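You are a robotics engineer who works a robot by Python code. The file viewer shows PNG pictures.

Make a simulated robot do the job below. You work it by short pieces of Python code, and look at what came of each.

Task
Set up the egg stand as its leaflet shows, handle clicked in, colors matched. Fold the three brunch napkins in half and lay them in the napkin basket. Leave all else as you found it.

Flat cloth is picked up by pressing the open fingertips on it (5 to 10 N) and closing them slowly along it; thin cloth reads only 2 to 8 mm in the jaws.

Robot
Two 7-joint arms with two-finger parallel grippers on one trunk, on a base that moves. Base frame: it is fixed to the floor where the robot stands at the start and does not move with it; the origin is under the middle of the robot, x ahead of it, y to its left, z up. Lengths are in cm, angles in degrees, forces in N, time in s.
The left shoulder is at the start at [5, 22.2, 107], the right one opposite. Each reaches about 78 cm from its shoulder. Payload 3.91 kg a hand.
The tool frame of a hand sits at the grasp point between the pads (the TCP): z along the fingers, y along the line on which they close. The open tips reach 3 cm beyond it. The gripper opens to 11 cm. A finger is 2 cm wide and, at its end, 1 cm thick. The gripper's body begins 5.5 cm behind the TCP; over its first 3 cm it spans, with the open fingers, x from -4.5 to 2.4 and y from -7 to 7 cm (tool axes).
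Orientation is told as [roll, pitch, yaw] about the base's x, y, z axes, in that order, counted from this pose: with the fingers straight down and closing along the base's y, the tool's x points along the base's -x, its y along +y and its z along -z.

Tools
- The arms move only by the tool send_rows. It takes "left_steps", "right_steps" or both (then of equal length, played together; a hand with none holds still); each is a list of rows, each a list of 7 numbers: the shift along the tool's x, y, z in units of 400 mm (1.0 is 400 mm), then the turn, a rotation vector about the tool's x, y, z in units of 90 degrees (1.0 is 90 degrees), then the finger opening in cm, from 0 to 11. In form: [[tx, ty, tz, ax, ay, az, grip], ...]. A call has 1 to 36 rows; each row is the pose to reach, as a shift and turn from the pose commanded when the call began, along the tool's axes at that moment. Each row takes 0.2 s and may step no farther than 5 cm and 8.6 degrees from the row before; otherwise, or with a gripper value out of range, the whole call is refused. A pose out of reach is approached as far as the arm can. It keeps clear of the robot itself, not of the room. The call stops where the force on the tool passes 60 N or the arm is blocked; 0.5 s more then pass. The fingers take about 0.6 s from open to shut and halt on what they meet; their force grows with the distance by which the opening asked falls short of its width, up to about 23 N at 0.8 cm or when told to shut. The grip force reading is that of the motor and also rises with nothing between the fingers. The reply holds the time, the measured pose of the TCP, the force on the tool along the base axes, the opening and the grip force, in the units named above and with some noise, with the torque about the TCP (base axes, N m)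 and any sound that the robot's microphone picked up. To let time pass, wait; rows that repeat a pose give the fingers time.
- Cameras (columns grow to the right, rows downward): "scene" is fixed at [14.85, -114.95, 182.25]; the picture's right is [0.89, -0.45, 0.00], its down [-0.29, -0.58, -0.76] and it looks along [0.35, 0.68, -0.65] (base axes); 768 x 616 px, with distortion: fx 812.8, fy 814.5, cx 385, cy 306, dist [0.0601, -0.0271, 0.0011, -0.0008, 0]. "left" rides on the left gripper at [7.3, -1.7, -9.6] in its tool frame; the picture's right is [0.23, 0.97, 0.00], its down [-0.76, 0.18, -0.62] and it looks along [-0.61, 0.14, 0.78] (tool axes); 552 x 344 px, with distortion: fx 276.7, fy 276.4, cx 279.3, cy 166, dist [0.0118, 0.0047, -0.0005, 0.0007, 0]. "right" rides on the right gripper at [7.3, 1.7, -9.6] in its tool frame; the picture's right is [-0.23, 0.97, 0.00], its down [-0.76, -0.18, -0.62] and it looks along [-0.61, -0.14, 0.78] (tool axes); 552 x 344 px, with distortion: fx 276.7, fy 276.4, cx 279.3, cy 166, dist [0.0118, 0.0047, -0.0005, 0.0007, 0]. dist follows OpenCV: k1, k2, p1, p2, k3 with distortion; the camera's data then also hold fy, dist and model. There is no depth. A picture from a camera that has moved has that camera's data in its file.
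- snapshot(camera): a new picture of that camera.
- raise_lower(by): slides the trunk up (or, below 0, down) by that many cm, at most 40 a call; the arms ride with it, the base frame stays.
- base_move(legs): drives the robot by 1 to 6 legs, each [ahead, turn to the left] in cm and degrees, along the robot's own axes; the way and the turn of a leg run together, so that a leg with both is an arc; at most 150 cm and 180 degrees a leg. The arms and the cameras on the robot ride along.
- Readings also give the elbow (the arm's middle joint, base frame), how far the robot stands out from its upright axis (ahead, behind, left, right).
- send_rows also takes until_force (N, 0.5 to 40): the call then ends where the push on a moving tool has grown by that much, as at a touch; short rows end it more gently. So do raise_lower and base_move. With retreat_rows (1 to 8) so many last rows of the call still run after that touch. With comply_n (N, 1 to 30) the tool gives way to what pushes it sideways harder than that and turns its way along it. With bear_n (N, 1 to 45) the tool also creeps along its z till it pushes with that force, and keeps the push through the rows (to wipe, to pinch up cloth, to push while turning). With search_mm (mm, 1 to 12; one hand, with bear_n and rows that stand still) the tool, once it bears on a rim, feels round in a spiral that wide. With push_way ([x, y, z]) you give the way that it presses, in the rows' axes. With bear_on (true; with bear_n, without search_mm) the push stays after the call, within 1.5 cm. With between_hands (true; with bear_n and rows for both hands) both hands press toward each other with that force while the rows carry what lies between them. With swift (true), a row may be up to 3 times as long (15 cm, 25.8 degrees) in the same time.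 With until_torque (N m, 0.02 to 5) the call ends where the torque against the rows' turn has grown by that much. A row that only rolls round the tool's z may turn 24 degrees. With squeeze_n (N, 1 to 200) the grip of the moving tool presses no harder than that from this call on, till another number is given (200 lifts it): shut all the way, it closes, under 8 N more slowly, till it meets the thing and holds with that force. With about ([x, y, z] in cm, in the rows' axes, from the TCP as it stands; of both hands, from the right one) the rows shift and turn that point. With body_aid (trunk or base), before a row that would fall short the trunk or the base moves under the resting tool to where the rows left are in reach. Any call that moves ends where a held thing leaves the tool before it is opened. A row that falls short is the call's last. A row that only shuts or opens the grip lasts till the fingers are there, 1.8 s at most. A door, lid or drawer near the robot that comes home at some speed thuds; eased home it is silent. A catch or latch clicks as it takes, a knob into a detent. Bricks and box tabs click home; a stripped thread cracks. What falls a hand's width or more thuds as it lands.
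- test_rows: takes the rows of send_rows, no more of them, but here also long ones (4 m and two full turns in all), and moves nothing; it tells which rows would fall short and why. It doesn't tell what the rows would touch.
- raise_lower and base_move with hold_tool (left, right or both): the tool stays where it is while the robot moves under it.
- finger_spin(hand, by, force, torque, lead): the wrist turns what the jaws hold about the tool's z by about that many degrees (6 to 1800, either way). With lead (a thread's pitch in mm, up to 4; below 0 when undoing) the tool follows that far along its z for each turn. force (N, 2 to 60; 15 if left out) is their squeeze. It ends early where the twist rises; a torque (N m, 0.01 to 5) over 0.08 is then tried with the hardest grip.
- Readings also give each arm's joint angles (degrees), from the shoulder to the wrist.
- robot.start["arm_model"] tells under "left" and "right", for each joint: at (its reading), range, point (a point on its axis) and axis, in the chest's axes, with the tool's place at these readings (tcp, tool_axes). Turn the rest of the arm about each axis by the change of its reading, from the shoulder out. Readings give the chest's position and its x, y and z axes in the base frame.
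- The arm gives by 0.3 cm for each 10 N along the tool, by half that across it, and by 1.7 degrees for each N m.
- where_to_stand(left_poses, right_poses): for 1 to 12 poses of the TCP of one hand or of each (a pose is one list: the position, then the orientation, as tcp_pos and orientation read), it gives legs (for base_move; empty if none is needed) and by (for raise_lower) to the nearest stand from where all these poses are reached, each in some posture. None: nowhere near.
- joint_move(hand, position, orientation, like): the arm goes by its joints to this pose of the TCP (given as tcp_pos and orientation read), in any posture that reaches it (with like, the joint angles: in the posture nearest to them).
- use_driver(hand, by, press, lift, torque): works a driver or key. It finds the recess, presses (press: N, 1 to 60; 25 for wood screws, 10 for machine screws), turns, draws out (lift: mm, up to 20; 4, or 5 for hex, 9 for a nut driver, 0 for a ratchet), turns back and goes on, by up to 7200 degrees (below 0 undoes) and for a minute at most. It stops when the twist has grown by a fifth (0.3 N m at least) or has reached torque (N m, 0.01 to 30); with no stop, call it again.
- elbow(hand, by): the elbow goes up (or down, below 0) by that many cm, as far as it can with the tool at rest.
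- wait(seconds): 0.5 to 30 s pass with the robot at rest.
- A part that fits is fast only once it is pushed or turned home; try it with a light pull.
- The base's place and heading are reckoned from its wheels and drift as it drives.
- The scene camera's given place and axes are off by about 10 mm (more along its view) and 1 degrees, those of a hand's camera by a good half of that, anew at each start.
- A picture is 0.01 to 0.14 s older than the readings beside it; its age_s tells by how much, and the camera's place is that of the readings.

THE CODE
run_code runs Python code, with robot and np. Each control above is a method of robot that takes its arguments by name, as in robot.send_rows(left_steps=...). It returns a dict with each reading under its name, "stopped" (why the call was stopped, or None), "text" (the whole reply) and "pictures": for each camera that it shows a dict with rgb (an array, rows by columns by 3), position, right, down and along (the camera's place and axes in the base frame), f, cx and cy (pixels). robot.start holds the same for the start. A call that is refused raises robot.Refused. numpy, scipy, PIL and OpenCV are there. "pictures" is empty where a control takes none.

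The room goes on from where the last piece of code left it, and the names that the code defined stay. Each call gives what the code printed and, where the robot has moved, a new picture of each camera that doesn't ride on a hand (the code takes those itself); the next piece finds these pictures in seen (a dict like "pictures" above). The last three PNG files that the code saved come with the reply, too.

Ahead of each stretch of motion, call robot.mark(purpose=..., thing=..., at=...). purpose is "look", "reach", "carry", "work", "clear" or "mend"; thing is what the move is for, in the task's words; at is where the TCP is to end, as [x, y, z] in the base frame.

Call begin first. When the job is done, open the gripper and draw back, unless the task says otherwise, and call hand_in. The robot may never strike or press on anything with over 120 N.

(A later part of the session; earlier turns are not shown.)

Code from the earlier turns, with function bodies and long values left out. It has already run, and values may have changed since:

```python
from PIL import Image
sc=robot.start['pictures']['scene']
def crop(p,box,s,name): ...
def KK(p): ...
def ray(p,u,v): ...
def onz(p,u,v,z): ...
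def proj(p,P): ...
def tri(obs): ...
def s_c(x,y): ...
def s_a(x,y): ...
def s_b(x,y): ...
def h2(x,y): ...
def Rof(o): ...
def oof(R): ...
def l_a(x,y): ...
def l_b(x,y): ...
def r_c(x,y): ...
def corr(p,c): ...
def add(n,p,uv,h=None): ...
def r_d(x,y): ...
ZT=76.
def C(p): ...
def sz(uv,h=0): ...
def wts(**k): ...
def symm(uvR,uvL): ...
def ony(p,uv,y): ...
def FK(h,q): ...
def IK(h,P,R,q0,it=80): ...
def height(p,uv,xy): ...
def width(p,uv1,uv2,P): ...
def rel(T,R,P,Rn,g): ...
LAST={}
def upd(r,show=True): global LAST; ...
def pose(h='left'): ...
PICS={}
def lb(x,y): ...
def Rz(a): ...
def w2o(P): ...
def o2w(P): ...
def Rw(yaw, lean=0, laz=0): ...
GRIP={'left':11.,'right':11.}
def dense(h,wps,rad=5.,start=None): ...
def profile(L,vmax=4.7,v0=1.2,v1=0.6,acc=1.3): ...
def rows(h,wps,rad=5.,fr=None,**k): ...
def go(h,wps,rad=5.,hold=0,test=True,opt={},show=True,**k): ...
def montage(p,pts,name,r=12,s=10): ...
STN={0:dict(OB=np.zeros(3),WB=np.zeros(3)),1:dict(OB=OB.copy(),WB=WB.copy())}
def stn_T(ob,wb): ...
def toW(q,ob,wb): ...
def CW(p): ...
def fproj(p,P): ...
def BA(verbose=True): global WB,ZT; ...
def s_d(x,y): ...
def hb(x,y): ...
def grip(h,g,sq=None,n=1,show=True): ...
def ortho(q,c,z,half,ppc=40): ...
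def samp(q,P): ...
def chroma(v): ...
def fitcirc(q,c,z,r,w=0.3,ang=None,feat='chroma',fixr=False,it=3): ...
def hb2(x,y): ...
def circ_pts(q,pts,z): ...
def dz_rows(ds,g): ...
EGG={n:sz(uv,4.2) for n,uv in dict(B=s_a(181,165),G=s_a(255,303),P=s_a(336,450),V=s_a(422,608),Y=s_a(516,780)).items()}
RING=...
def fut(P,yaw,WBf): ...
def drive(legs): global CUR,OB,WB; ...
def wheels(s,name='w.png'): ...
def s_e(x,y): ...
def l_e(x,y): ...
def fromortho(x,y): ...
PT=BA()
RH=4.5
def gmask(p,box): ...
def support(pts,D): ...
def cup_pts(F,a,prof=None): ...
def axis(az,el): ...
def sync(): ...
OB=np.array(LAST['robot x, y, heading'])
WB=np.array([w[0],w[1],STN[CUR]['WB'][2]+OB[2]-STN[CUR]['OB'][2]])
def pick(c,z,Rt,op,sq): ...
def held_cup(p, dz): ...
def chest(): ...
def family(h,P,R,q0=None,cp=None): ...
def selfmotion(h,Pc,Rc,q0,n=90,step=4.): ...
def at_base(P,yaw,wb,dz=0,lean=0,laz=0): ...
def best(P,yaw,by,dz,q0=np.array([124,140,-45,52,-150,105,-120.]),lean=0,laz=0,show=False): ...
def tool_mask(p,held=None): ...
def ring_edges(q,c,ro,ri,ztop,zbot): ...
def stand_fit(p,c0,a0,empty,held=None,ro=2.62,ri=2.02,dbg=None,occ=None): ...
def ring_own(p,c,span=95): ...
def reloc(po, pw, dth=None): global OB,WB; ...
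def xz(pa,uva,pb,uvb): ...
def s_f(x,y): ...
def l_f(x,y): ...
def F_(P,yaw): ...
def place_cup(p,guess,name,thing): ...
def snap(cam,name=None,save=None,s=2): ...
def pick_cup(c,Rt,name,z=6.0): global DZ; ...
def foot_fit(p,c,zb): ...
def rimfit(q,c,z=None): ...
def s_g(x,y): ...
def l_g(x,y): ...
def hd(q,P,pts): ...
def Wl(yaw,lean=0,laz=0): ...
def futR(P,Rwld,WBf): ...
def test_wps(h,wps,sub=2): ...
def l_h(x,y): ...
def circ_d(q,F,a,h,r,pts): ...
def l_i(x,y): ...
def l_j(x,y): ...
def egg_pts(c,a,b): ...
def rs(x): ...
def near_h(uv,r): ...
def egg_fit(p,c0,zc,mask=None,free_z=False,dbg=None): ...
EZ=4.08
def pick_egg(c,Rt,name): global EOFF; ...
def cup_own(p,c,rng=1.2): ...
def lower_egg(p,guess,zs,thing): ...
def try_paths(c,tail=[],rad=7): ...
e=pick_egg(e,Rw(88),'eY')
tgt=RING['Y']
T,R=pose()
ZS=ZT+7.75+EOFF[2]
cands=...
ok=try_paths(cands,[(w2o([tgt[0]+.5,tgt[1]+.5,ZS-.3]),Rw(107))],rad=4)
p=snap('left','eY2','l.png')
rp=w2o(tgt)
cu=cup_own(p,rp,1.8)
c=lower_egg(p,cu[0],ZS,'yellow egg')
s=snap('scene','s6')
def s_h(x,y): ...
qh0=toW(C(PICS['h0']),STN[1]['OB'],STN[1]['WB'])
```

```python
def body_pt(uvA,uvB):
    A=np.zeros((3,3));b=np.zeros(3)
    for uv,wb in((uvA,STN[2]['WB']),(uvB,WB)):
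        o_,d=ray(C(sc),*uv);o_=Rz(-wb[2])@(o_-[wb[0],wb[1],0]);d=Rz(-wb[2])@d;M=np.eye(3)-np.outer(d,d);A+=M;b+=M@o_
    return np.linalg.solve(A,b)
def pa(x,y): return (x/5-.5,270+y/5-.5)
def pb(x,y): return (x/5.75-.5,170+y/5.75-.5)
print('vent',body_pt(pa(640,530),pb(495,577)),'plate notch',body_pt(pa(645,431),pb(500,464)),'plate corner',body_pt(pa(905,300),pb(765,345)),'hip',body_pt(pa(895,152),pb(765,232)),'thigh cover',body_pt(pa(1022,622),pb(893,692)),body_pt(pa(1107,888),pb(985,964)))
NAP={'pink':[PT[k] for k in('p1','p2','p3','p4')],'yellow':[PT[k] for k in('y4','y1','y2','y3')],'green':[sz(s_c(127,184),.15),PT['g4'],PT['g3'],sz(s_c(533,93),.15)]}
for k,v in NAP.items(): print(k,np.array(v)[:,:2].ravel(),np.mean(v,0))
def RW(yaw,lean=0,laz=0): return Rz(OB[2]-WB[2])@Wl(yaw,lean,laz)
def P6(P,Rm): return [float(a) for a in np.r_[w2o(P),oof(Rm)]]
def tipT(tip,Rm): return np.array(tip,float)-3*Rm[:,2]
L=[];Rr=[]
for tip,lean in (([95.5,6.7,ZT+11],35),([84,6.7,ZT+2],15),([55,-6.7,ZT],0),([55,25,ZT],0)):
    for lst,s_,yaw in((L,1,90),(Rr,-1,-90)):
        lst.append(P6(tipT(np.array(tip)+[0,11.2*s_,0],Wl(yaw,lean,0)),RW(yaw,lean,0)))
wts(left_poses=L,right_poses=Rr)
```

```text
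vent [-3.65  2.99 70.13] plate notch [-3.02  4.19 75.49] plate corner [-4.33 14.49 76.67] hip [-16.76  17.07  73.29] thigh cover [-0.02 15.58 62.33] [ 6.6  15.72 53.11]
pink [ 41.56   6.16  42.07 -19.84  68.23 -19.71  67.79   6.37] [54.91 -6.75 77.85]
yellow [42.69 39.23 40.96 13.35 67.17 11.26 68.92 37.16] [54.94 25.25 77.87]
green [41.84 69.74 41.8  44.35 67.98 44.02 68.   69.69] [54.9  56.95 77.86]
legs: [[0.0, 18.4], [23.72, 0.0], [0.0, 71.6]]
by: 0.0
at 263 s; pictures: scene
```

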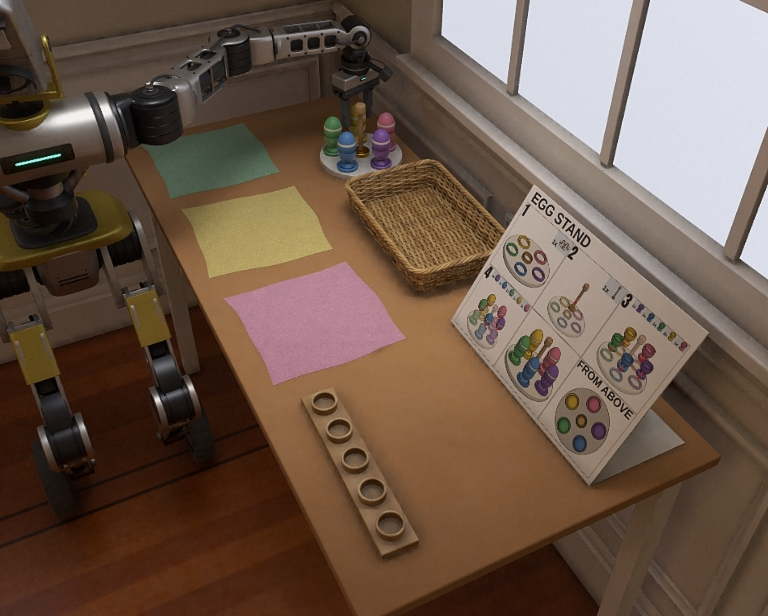

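```python
for X in (84,88,92):
    print(X);wts(left_poses=[P6([X,33,86],RW(90))],right_poses=[P6([X,-11,86],RW(-90))])
print('green');wts(left_poses=[P6([55,68,ZT+3],RW(90))],right_poses=[P6([55,45.7,ZT+3],RW(-90))])
def marg(h,P,Rm,wb,q0):
    A=Rz(wb[2]);F=selfmotion(h,A.T@(np.array(P)-[wb[0],wb[1],107.1]),A.T@Rm,q0,n=16,step=6)
    if F is None: return None
    return np.round(F[F[:,2].argmax()][1:])
qL=np.array([90,50,-85,90,-90,90,-40.]);qR=np.array([90,50,85,90,90,90,40.])
for nm,wb,cen,lean,z in (('pink',[27,9,0],[55,-6.7],0,0),('yel',[27,9,0],[55,25],0,0),('yel',[27,9,0],[55,25],0,20),('far',[27,9,0],[95.5,6.7],28,11),('near',[27,9,0],[84,6.7],10,2),('green',[27,9,32],[55,57],0,0),('green',[27,9,40],[55,57],0,0)):
    print(nm,[marg(h,tipT([cen[0],cen[1]+11.2*s_,ZT+z],Wl(yaw,lean,0)),Wl(yaw,lean,0),wb,q_) for h,s_,yaw,q_ in(('left',1,90,qL),('right',-1,-90,qR))])
```

```text
84
legs: [[0.0, 18.4], [23.72, 0.0], [0.0, 71.6]]
by: 0.0
88
legs: None
by: None
92
legs: None
by: None
green
legs: [[0.0, -90.0], [-7.5, 0.0], [0.0, 180.0]]
by: 0.0
pink [array([  -4.,   29.,   82.,    6.,  -98.,  112., -100.,   84.,   17.]), array([ 15.,  -6., 128., -29., 152., 138.,  95.,  40., 177.])]
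yel [array([   1.,    6.,  101.,   77., -121.,  138., -104.,   75.,  -28.]), array([   3.,  -89.,   53., -103.,   75.,  112.,   90.,   68.,  261.])]
yel [array([   9.,   10.,  152.,   73., -126.,  134.,  -62.,   96.,  -33.]), array([ -4., -87., -18., -79., -54., 108.,  90., 126., 259.])]
far [array([   0.,   33.,   90.,   10.,  -88.,   50., -109.,   70.,  -48.]), array([  2., -77.,  96., -36., 101.,  55.,  91.,  60., 249.])]
near [array([  -0.,   41.,   91.,   18., -103.,   70.,  -93.,   72.,  -37.]), array([  0., -69.,  92., -46., 104.,  74.,  90.,  69., 241.])]
green [array([  -0.,   40.,   90.,   44., -107.,   62.,  -82.,   75., -105.]), array([  -3., -150.,   75.,  -69.,   83.,   50.,   89.,   81.,  322.])]
green [array([  -1.,   38.,   89.,   28., -107.,   47.,  -79.,   77., -112.]), array([  -2., -145.,   78.,  -69.,   88.,   63.,   90.,   80.,  317.])]
at 263 s; pictures: scene
```

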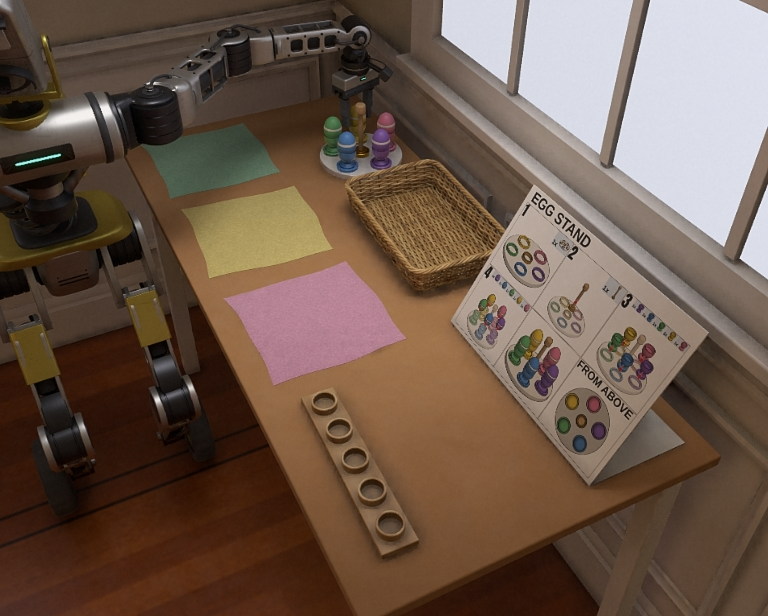

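```python
qR=qL.copy()
for nm,wb,cen,lean,z in (('pink',[24.5,9,0],[55,-6.7],0,0),('pink',[24.5,9,0],[55,-6.7],0,20),('yel',[24.5,9,0],[55,25],0,0),('yel',[24.5,9,0],[55,25],0,20),('far',[24.5,9,0],[95.5,6.7],35,11),('farhi',[24.5,9,0],[92,6.7],35,20),('near',[24.5,9,0],[84,6.7],15,2),('green',[24.5,9,35],[55,57],0,0),('green',[24.5,9,42],[55,57],0,0)):
    print(nm,[marg(h,tipT([cen[0],cen[1]+11.2*s_,ZT+z],Wl(yaw,lean,0)),Wl(yaw,lean,0),wb,q_) for h,s_,yaw,q_ in(('left',1,90,qL),('right',-1,-90,qR))])
print(LAST['right_joint angles'],LAST['right_tcp_pos'])
```

```text
pink [array([ -4.,  30.,  83.,   7., -98., 108., -99.,  84.,  12.]), array([  -6.,   11.,   50.,   73.,  -64.,  133., -107.,   88.,  -32.])]
pink [array([ 15.,  31., 120.,   8., -93., 104., -61.,  84.,   4.]), array([   7.,   15.,  131.,   71., -106.,  129.,  -66.,  100.,  -32.])]
yel [array([   1.,   11.,  101.,   73., -120.,  133., -101.,   74.,  -30.]), array([ -4.,  29.,  83.,   6., -98., 107., -99.,  84.,  12.])]
yel [array([   9.,   15.,  146.,   70., -123.,  129.,  -64.,   95.,  -35.]), array([ 15.,  30., 120.,   7., -93., 104., -61.,  84.,   4.])]
far [array([  -0.,   33.,   89.,   10.,  -89.,   49., -115.,   64.,  -46.]), array([  -1.,   40.,   89.,   17.,  -88.,   54., -114.,   63.,  -48.])]
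farhi [array([   5.,   39.,  100.,   16.,  -90.,   62., -108.,   73.,  -41.]), array([   7.,   45.,  104.,   22.,  -98.,   66., -102.,   68.,  -43.])]
near [array([  -2.,   41.,   86.,   18.,  -95.,   67., -103.,   73.,  -38.]), array([  -1.,   45.,   88.,   25.,  -99.,   71., -100.,   70.,  -40.])]
green [array([  -1.,   38.,   89.,   32., -107.,   48.,  -79.,   77., -110.]), array([  -5.,    9.,   79.,  -14.,  -88.,   52., -101.,   87.,   11.])]
green [array([  -4.,   26.,   82.,   15.,  -89.,   28.,  -92.,   83., -119.]), array([ -5.,  20.,  81.,  -3., -92.,  64., -98.,  85.,  19.])]
[122.6, 10.5, 76.6, 106.7, 57.5, 86.6, 59.8] [-35.53, 19.57, 103.65]
at 263 s; pictures: none, as the robot has not moved
```

```python
SHOW=['left','right'];HS=11.2
WBf=np.array([24.5,9,0.]);pc=np.mean(NAP['pink'],0)
PL,RLh=fut([pc[0],pc[1]+HS,ZT+12],90,WBf);PR,RRh=fut([pc[0],pc[1]-HS,ZT+12],-90,WBf)
T,R=pose();print(o2w(PL),o2w(PR))
wp=[(T+[0,0,10.5],R,6.0),(w2o([78,36,ZT+20.5]),Rw(90),6),(w2o([52,-1,ZT+16]),Rw(45),5.7),(PL,RLh,5.5)]
print(robot.test_rows(left_steps=rows('left',wp,rad=9))['text'])
robot.mark(purpose='clear',thing='yellow egg',at=list(PL))
go('left',wp,rad=9)
robot.mark(purpose='reach',thing='pink napkin',at=list(w2o([pc[0],pc[1]-HS,ZT+3])))
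try:
    upd(robot.joint_move(hand='right',position=[float(a) for a in PR],orientation=[float(a) for a in oof(RRh)],like=[90,72,-90,131,-90,88,-32]))
except robot.Refused as ex: print('refused',ex)
```

```text
[12.43  3.05 89.71] [-9.97  2.93 89.71]
every row is in reach
t 269.0 stop None | base [20.48, 32.02, -94.1] chest z 107.1
  left [13.55, 2.12, 89.59] [-0.2, -0.1, -4.1] F [1.4, -0.4, -2.4] gap 5.68 gf 0.0 q [84.6, 5.2, -82.6, 108.9, -93.1, 98.4, 12.7]
  right [-35.54, 19.57, 103.65] [-0.1, 0.1, -93.7] F [0.6, 0.3, -1.1] gap 11.0 gf 0.0 q [122.3, 10.5, 76.2, 106.6, 57.7, 87.1, 59.7]
  > left joints allow a turn about the tool's z of: [180.0, -160.0]
t 276.7 stop None | base [20.47, 32.02, -94.1] chest z 107.16
  left [13.58, 2.12, 89.61] [-0.3, 0.0, -4.1] F [1.2, 0.6, -1.9] gap 5.68 gf 0.1 q [84.6, 5.3, -82.6, 109.0, -93.2, 98.3, 12.8]
  right [-8.62, 3.63, 89.71] [-0.2, 0.1, 175.8] F [1.3, 0.8, -1.8] gap 11.0 gf 0.1 q [86.6, 77.4, -82.6, 135.5, -87.4, 93.4, -31.4]
at 277 s; pictures: scene
```

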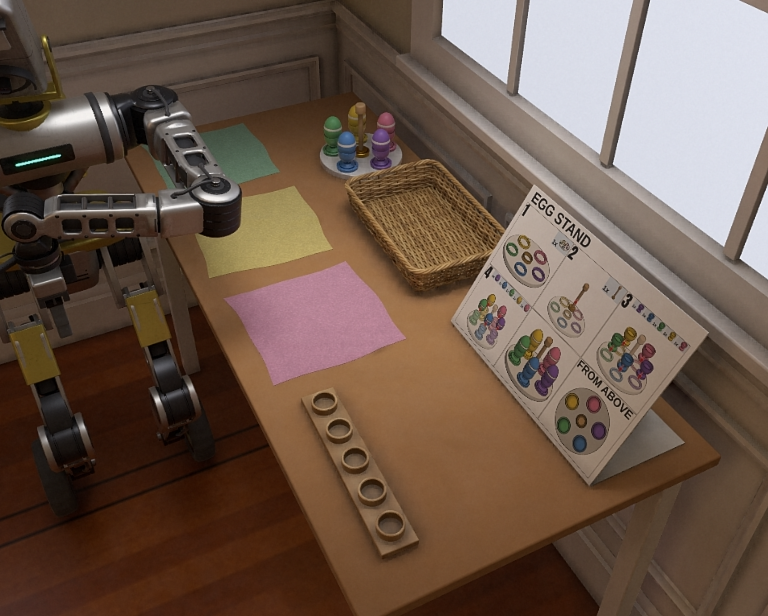

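```python
drive([[WB[1]-9-7.7,0],[12.2,90.8]])
pl_=snap('left','nP0l','l.png');pr_=snap('right','nP0r','r.png')
```

```text
t 284.2 stop stopped in leg 2: the robot was blocked (the scanner: something stands in the base's way); the commanded pose is now the measured one | base [20.73, 11.0, -58.3] chest z 107.16
  left [31.99, -17.82, 89.6] [-0.3, 0.0, 31.3] F [-0.1, 0.8, -1.5] gap 5.68 gf 0.0 q [84.5, 5.4, -82.6, 109.1, -93.2, 98.3, 12.8]
  right [13.03, -29.46, 89.7] [0.1, -0.1, -148.5] F [-1.4, 0.5, -1.4] gap 11.0 gf 0.0 q [86.6, 77.3, -82.5, 135.7, -87.7, 93.5, -31.5]
  > stops so far: 1
  > stopped in leg 2: the robot was blocked (the scanner: something stands in the base's way); the commanded pose is now the measured one
WB guess [ 18.7   12.55 -53.9 ]
at 284 s; pictures: scene, l.png, r.png
```

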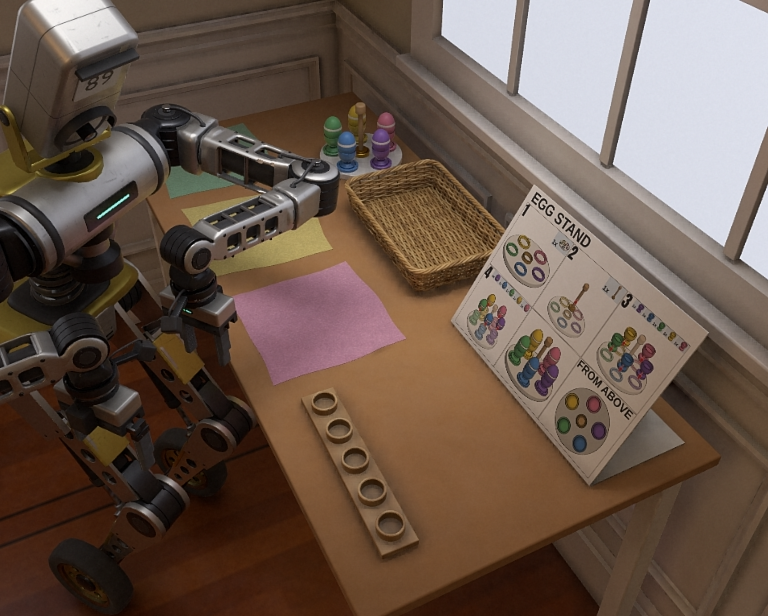

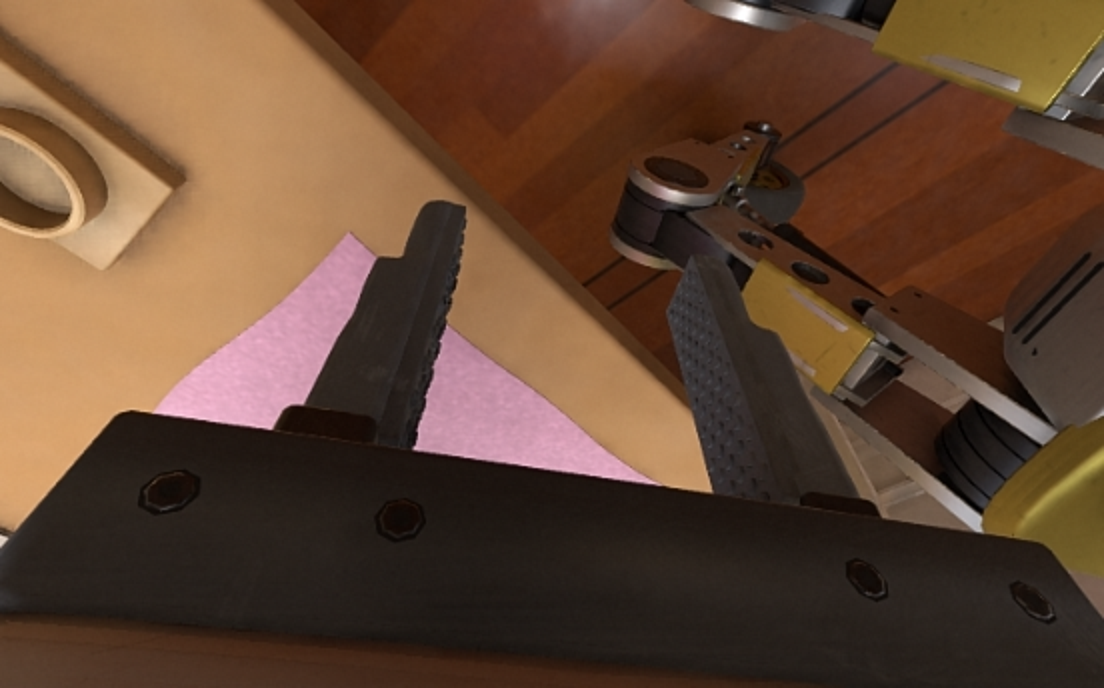

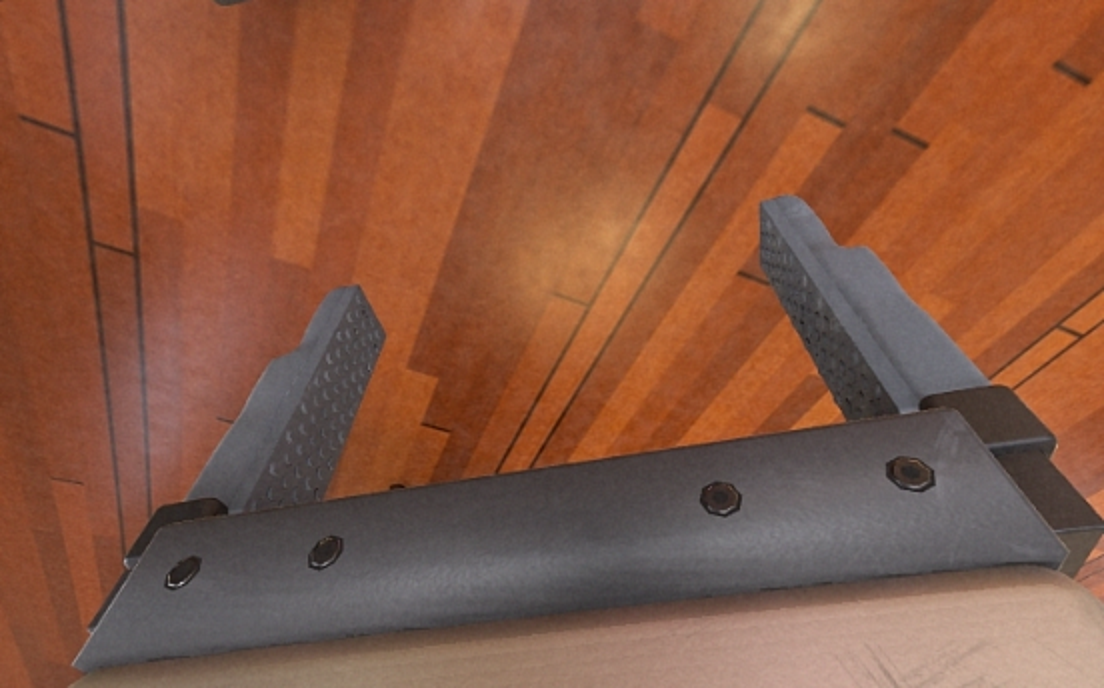

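```python
q=C(pl_);a=onz(q,*h2(350,233),ZT+.15);print(a,w2o(PT['p2']))
e1=onz(q,*h2(262,0),ZT);e2=onz(q,*h2(690,405),ZT);print(e1,e2,np.degrees(np.arctan2(*(e2-e1)[:2])))
print(robot.snapshot(camera='scene')['text'])
wts(left_poses=[P6([55,4.5,ZT+3],RW(90)),P6([80,20,ZT+5],RW(90))],right_poses=[P6([55,-18,ZT+3],RW(-90)),P6([80,-3,ZT+5],RW(-90))])
print('wheel',onz(C(sc),92,577,10))
```

```text
[ 41.21 -21.8   77.86] [ 41.55 -23.08  77.85]
[ 35.8  -28.4   77.71] [37.47 -2.96 77.71] 3.7442552466025596
taken
legs: [[15.0, 0.0], [0.0, 60.0]]
by: -20.0
wheel [ 1.09  4.32 10.  ]
at 284 s; pictures: scene
```

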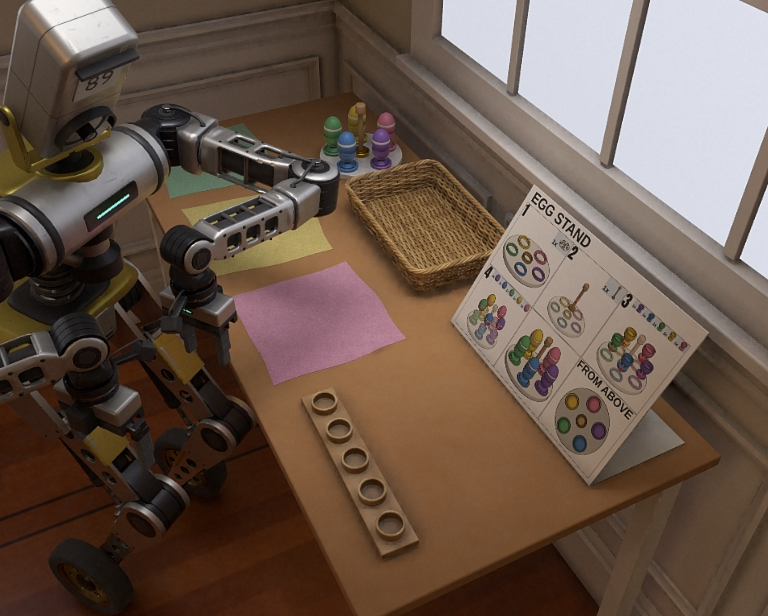

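```python
reloc(a,PT['p2'],3.75)
robot.mark(purpose='reach',thing='pink napkin',at=list(w2o([pc[0],pc[1]+HS,ZT+3])))
drive([[0,25.3],[4.5,30]])
pl_=snap('left','nP0l','l.png');pr_=snap('right','nP0r','r.png')
```

```text
WB [ 19.49  11.55 -54.55]
t 287.4 stop None | base [24.75, 9.38, -2.0] chest z 107.16
  left [54.78, 3.05, 89.61] [-0.2, 0.0, 87.6] F [0.3, 0.8, -0.9] gap 5.68 gf 0.1 q [84.5, 5.4, -82.6, 109.1, -93.2, 98.3, 12.8]
  right [54.01, -19.19, 89.7] [0.1, -0.1, -92.1] F [-0.9, -0.1, -1.2] gap 11.0 gf 0.0 q [86.5, 77.3, -82.5, 135.7, -87.7, 93.5, -31.5]
  > stops so far: 1
WB guess [23.61 10.2   1.75]
at 287 s; pictures: scene, l.png, r.png
```

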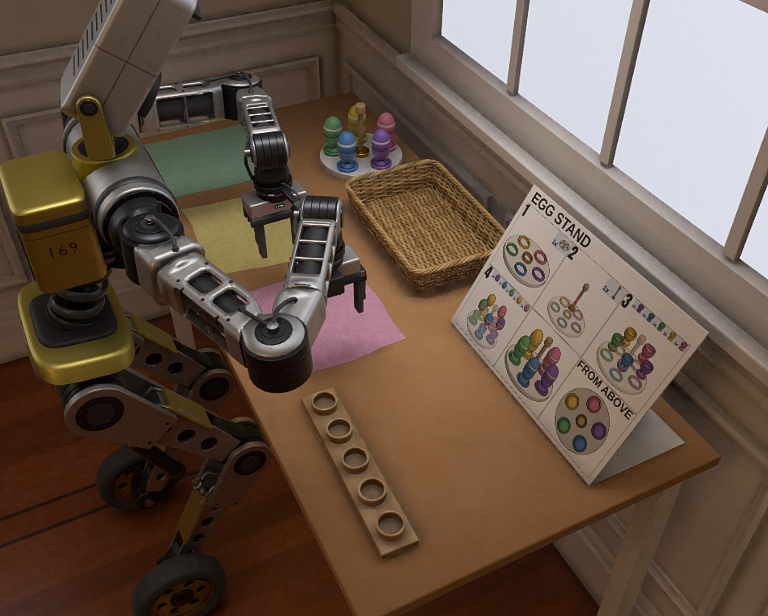

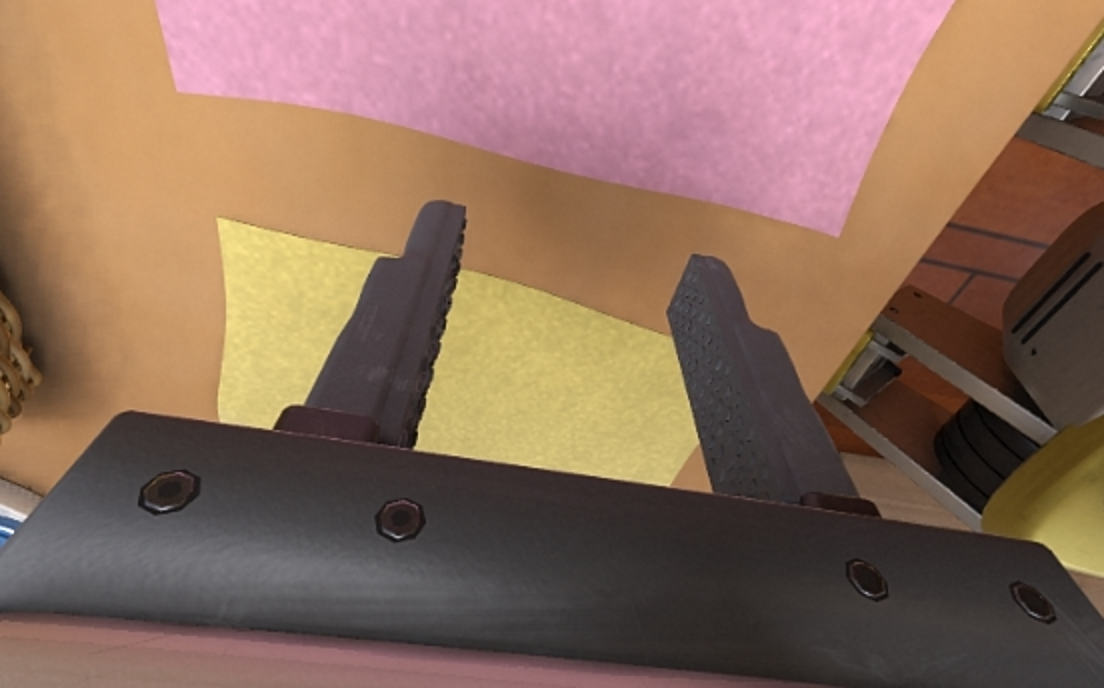

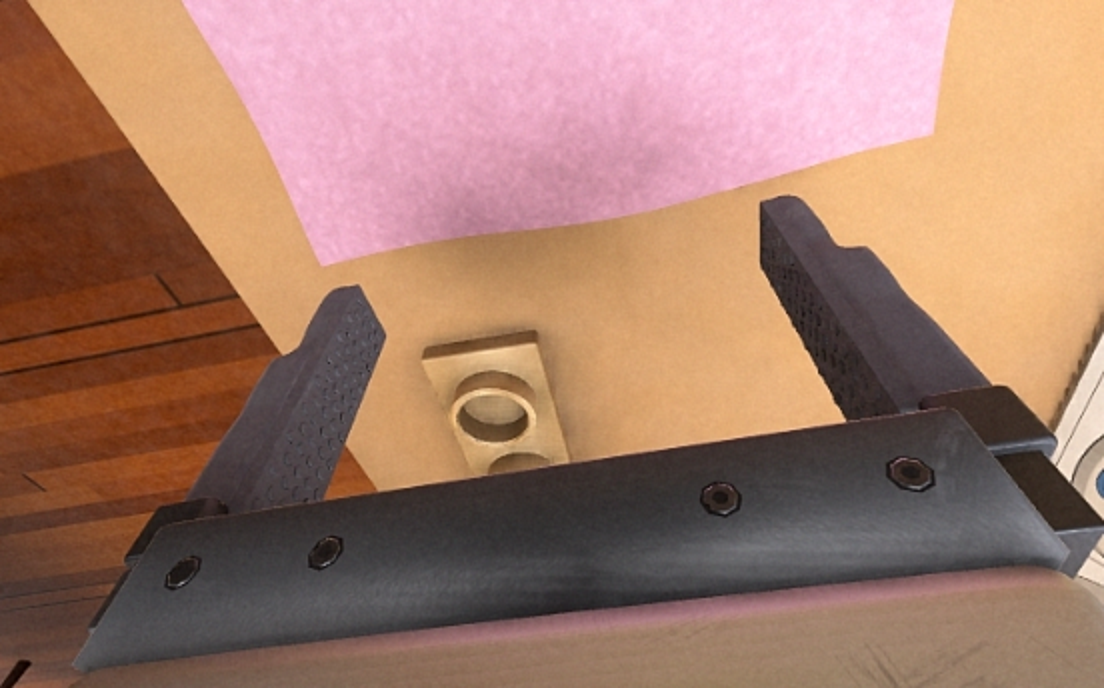

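```python
ql,qr=C(pl_),C(pr_);zc=ZT+.15
O={'p4':onz(ql,*h2(176,92),zc),'p1':onz(ql,*h2(839,237),zc),'y2':onz(ql,*h2(217,217),zc),'p2':onz(qr,*h2(322,266),zc),'p3':onz(qr,*h2(934,134),zc)}
def rigid(A,B):
    a=A.mean(0);b=B.mean(0);H=(A-a).T@(B-b);th=np.degrees(np.arctan2(H[0,1]-H[1,0],H[0,0]+H[1,1]));return a,b,th
A=np.array([O[k][:2] for k in O]);B=np.array([PT[k][:2] for k in O]);a,b,th=rigid(A,B);reloc(a,b,th)
for k in O: print(k,O[k][:2],o2w(O[k])[:2]-PT[k][:2])
cen=np.mean([O[k] for k in('p1','p2','p3','p4')],0)
im=np.maximum(0,0)
a1=ortho(ql,cen,zc,18,28);a2=ortho(qr,cen,zc,18,28);n=a1.shape[0];Image.fromarray(np.vstack([a1[:n//2],a2[n//2:]])).save('a.png');print(cen)
```

```text
WB [23.41 10.12  0.16]
p4 [69.    3.97] [0.05 0.01]
p1 [42.66  4.81] [-0.08  0.07]
y2 [68.51  8.87] [-0.01  0.01]
p2 [ 42.26 -21.28] [ 0.   -0.03]
p3 [ 68.45 -22.18] [ 0.04 -0.07]
[55.59 -8.67 77.86]
at 287 s; pictures: a.png
```

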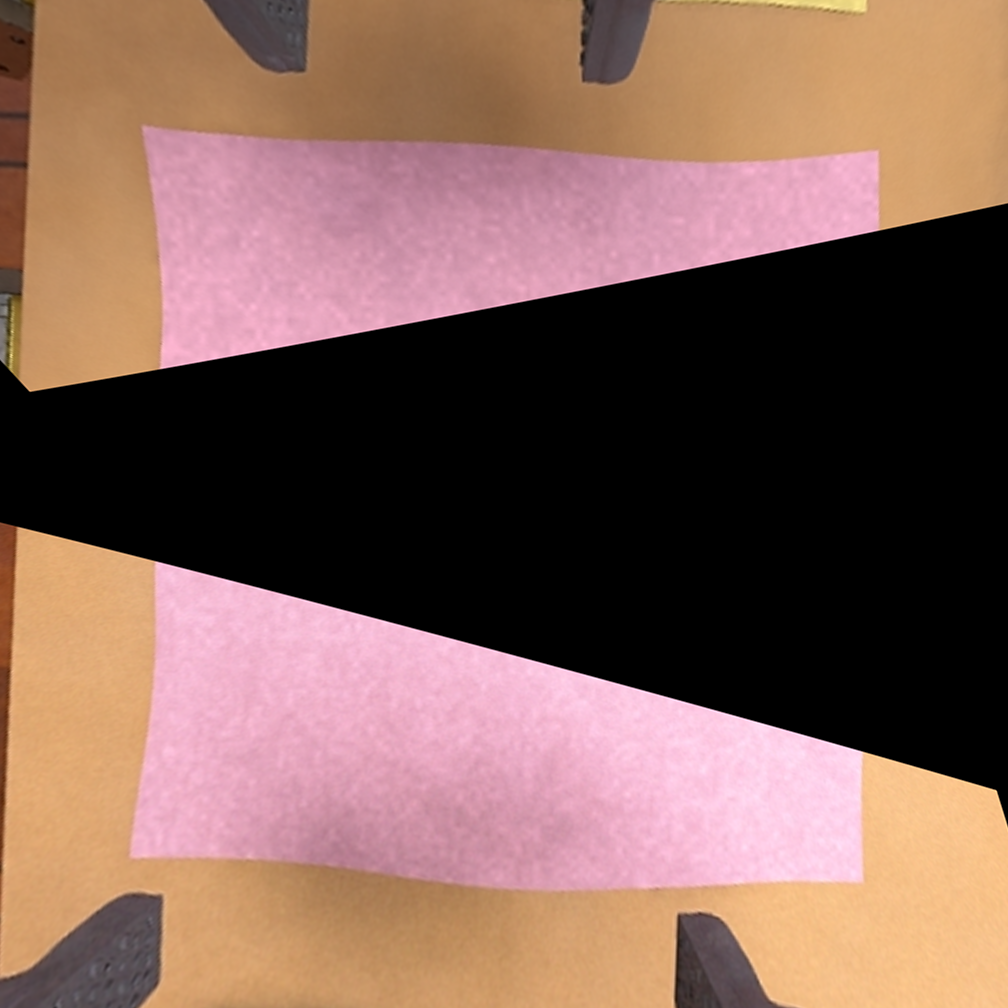

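```python
def rows2(wl,wr,rad=5.,fr=None,**k):
    fl,Ll,(Tl,Rl)=dense('left',wl,rad);fr_,Lr,(Tr,Rr)=dense('right',wr,rad)
    if fr is None: fr=profile(max(Ll,Lr),**k)
    return [[float(x) for x in rel(Tl,Rl,*fl(u*Ll))] for u in fr],[[float(x) for x in rel(Tr,Rr,*fr_(u*Lr))] for u in fr]
def send2(a,b,test=True,**opt):
    if test:
        t=robot.test_rows(left_steps=a,right_steps=b)['text']
        if 'short' in t or 'every row is in reach' not in t: print('TEST:',t);raise RuntimeError('not in reach')
    r=robot.send_rows(left_steps=a,right_steps=b,**opt);GRIP['left']=a[-1][6];GRIP['right']=b[-1][6];return upd(r)
def go2(wl,wr,rad=5.,opt={},**k): return send2(*rows2(wl,wr,rad,**k),**opt)
GRIP['right']=11.
pL=np.array([55.8,2.1,ZT]);pR=np.array([55.38,-20.45,ZT]);cz=np.degrees(np.arctan2(*(pL-pR)[1::-1]));print(cz)
RLp,RRp=Wl(cz),Wl(cz-180)
go2([(pL+[0,0,7],RLp,5.5),(pL+[0,0,3.6],RLp,5.5)],[(pR+[0,0,7],RRp,6),(pR+[0,0,3.6],RRp,5.5)],rad=2,vmax=2.6,v1=.4)
robot.mark(purpose='work',thing='pink napkin',at=list(pL+[0,0,3]))
h=[[0,0,0,0,0,0,5.5]]*5
send2(h,h,test=False,bear_n=7)
print({k:v for k,v in LAST.items() if 'mean' in k})
pl_=snap('left','nP1l','l.png');pr_=snap('right','nP1r','r.png')
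```

```text
88.93297359910923
t 289.2 stop None | base [24.77, 9.38, -1.9] chest z 107.16
  left [55.8, 2.11, 81.32] [-0.2, -0.1, 88.9] F [-0.7, 1.8, -1.2] gap 5.68 gf 0.2 q [77.2, 4.6, -91.7, 104.1, -103.2, 90.7, 10.6]
  right [55.39, -20.39, 81.32] [-0.1, -0.2, -91.0] F [1.3, 0.2, -0.7] gap 5.47 gf 0.0 q [75.0, 76.3, -89.3, 130.4, -101.8, 82.0, -36.1]
  > left joints allow a turn about the tool's z of: [180.0, -170.0]
  > right joints allow a turn about the tool's z of: [210.0, -130.0]
  > stops so far: 1
t 290.4 stop None | base [24.76, 9.38, -1.9] chest z 107.16
  left [55.73, 2.1, 81.11] [0.0, 0.0, 88.8] F [-2.7, 3.0, 7.0] gap 5.49 gf 2.4 q [76.9, 4.6, -91.8, 103.8, -103.2, 90.4, 10.3]
  right [55.38, -20.4, 81.1] [0.0, -0.3, -91.1] F [-0.1, -0.1, 7.0] gap 5.47 gf 0.0 q [74.6, 76.2, -89.4, 130.2, -102.3, 81.7, -36.1]
  > left joints allow a turn about the tool's z of: [180.0, -170.0]
  > right joints allow a turn about the tool's z of: [210.0, -130.0]
  > stops so far: 1
{'left_mean force': [-1.59, 2.87, 6.22], 'right_mean force': [0.25, -0.13, 5.68]}
at 290 s; pictures: scene, l.png, r.png
```

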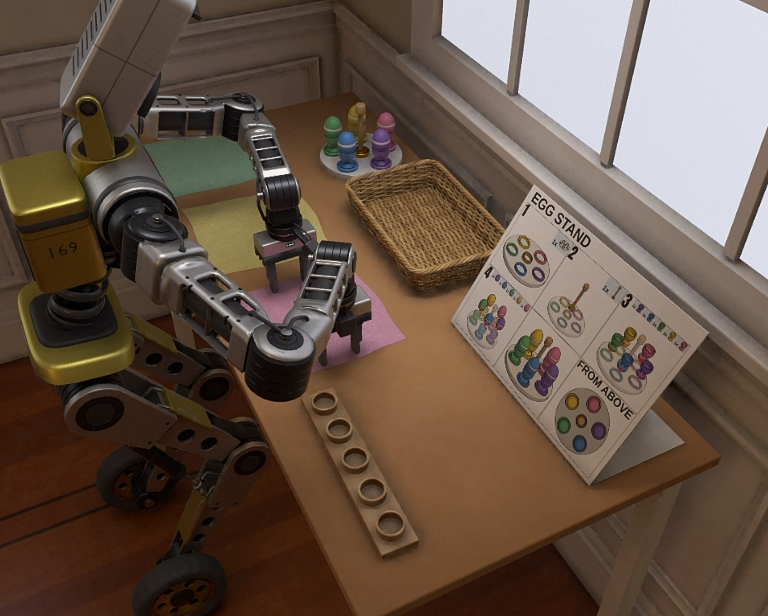

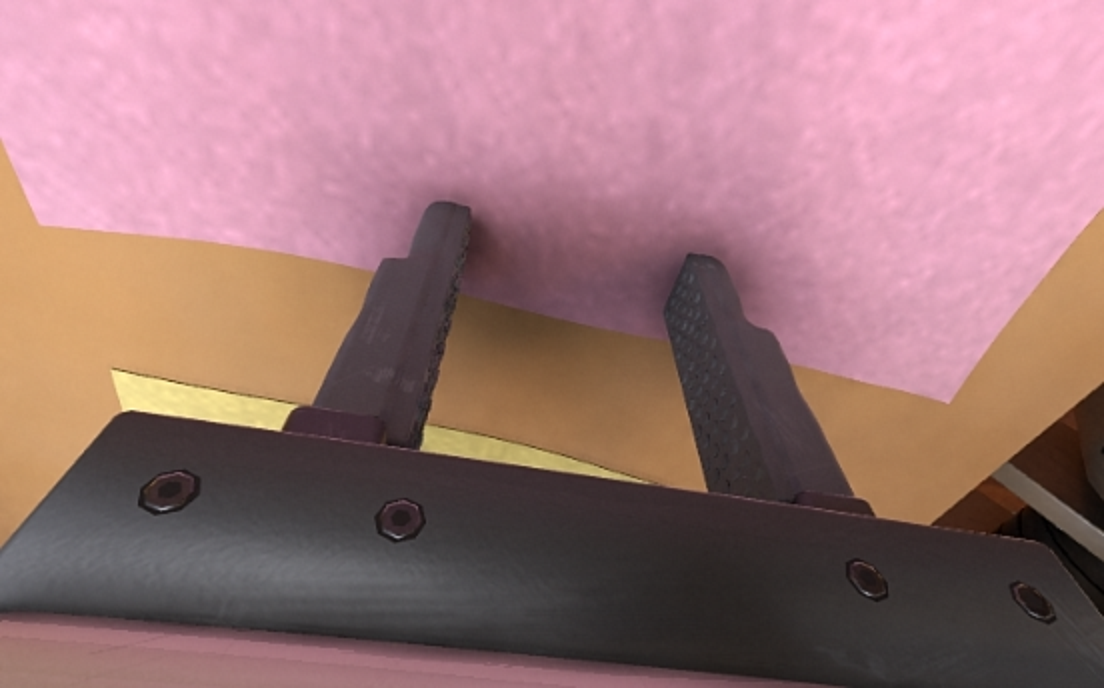

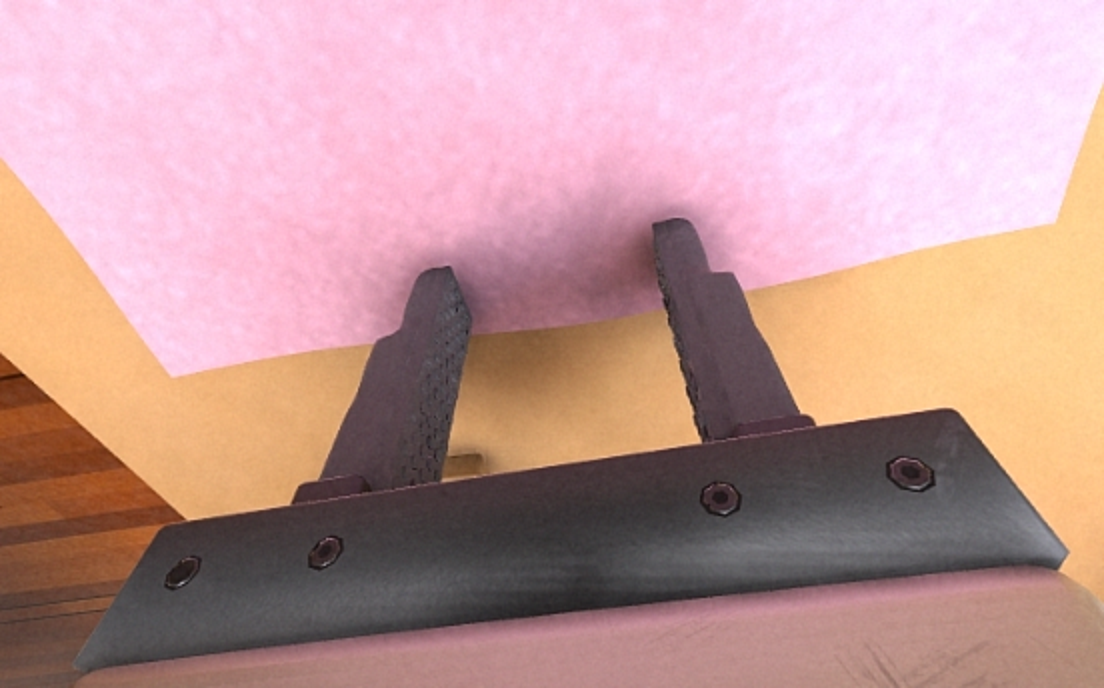

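```python
import inspect
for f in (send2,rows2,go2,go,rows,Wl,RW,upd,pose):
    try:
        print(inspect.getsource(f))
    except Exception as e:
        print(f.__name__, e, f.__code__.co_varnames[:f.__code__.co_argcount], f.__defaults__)
print(pose('left'),pose('right'))
print(GRIP)
a=snap('left','l',True); b=snap('right','r',True)
```

```text
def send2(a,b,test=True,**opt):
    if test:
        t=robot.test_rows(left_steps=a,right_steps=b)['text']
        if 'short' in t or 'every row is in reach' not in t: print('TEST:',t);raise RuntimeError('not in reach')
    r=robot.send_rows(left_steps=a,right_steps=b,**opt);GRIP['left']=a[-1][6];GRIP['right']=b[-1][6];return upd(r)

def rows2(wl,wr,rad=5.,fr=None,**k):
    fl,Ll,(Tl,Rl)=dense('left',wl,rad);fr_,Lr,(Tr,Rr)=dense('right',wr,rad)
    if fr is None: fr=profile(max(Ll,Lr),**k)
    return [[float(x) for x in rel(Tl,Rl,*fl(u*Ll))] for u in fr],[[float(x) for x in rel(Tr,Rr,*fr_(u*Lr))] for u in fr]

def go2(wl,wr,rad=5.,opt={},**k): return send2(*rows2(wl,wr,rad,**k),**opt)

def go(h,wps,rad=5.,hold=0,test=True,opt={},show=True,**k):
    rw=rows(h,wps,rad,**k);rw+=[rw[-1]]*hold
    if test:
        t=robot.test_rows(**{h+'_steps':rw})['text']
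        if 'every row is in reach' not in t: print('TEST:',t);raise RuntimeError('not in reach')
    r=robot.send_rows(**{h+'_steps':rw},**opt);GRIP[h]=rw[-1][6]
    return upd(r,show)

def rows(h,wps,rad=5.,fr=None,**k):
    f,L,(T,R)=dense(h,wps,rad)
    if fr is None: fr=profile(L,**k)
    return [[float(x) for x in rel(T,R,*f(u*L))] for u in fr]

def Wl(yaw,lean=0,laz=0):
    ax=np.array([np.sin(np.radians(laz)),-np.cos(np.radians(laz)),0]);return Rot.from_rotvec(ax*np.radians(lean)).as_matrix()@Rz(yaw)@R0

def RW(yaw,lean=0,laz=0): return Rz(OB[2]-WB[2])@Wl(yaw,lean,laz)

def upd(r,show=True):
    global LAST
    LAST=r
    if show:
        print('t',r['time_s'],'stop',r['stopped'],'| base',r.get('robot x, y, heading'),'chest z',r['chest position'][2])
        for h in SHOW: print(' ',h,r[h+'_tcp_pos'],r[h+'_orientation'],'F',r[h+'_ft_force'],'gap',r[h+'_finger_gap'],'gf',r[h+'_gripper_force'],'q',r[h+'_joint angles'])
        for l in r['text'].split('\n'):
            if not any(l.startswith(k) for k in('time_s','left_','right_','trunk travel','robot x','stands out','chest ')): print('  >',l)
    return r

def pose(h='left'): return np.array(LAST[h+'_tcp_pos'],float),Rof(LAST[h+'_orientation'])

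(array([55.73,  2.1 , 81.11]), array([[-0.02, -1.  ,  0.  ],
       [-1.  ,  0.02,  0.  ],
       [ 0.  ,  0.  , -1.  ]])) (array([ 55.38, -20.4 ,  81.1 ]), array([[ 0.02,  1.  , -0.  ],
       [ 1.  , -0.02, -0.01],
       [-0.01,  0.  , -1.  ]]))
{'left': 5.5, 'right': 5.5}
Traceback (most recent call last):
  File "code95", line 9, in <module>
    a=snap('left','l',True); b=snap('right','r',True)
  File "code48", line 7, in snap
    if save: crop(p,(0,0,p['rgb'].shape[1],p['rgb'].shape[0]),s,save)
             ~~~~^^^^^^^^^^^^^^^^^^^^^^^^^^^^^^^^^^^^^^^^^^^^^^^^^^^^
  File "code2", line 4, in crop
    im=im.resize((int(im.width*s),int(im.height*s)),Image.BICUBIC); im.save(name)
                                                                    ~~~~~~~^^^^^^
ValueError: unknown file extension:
at 290 s; pictures: none, as the robot has not moved
```

```python
a=snap('left','lp0','l.png'); b=snap('right','rp0','r.png'); c=snap('scene','sp0','s.png')
```

```text
at 290 s; pictures: l.png, r.png, s.png
```

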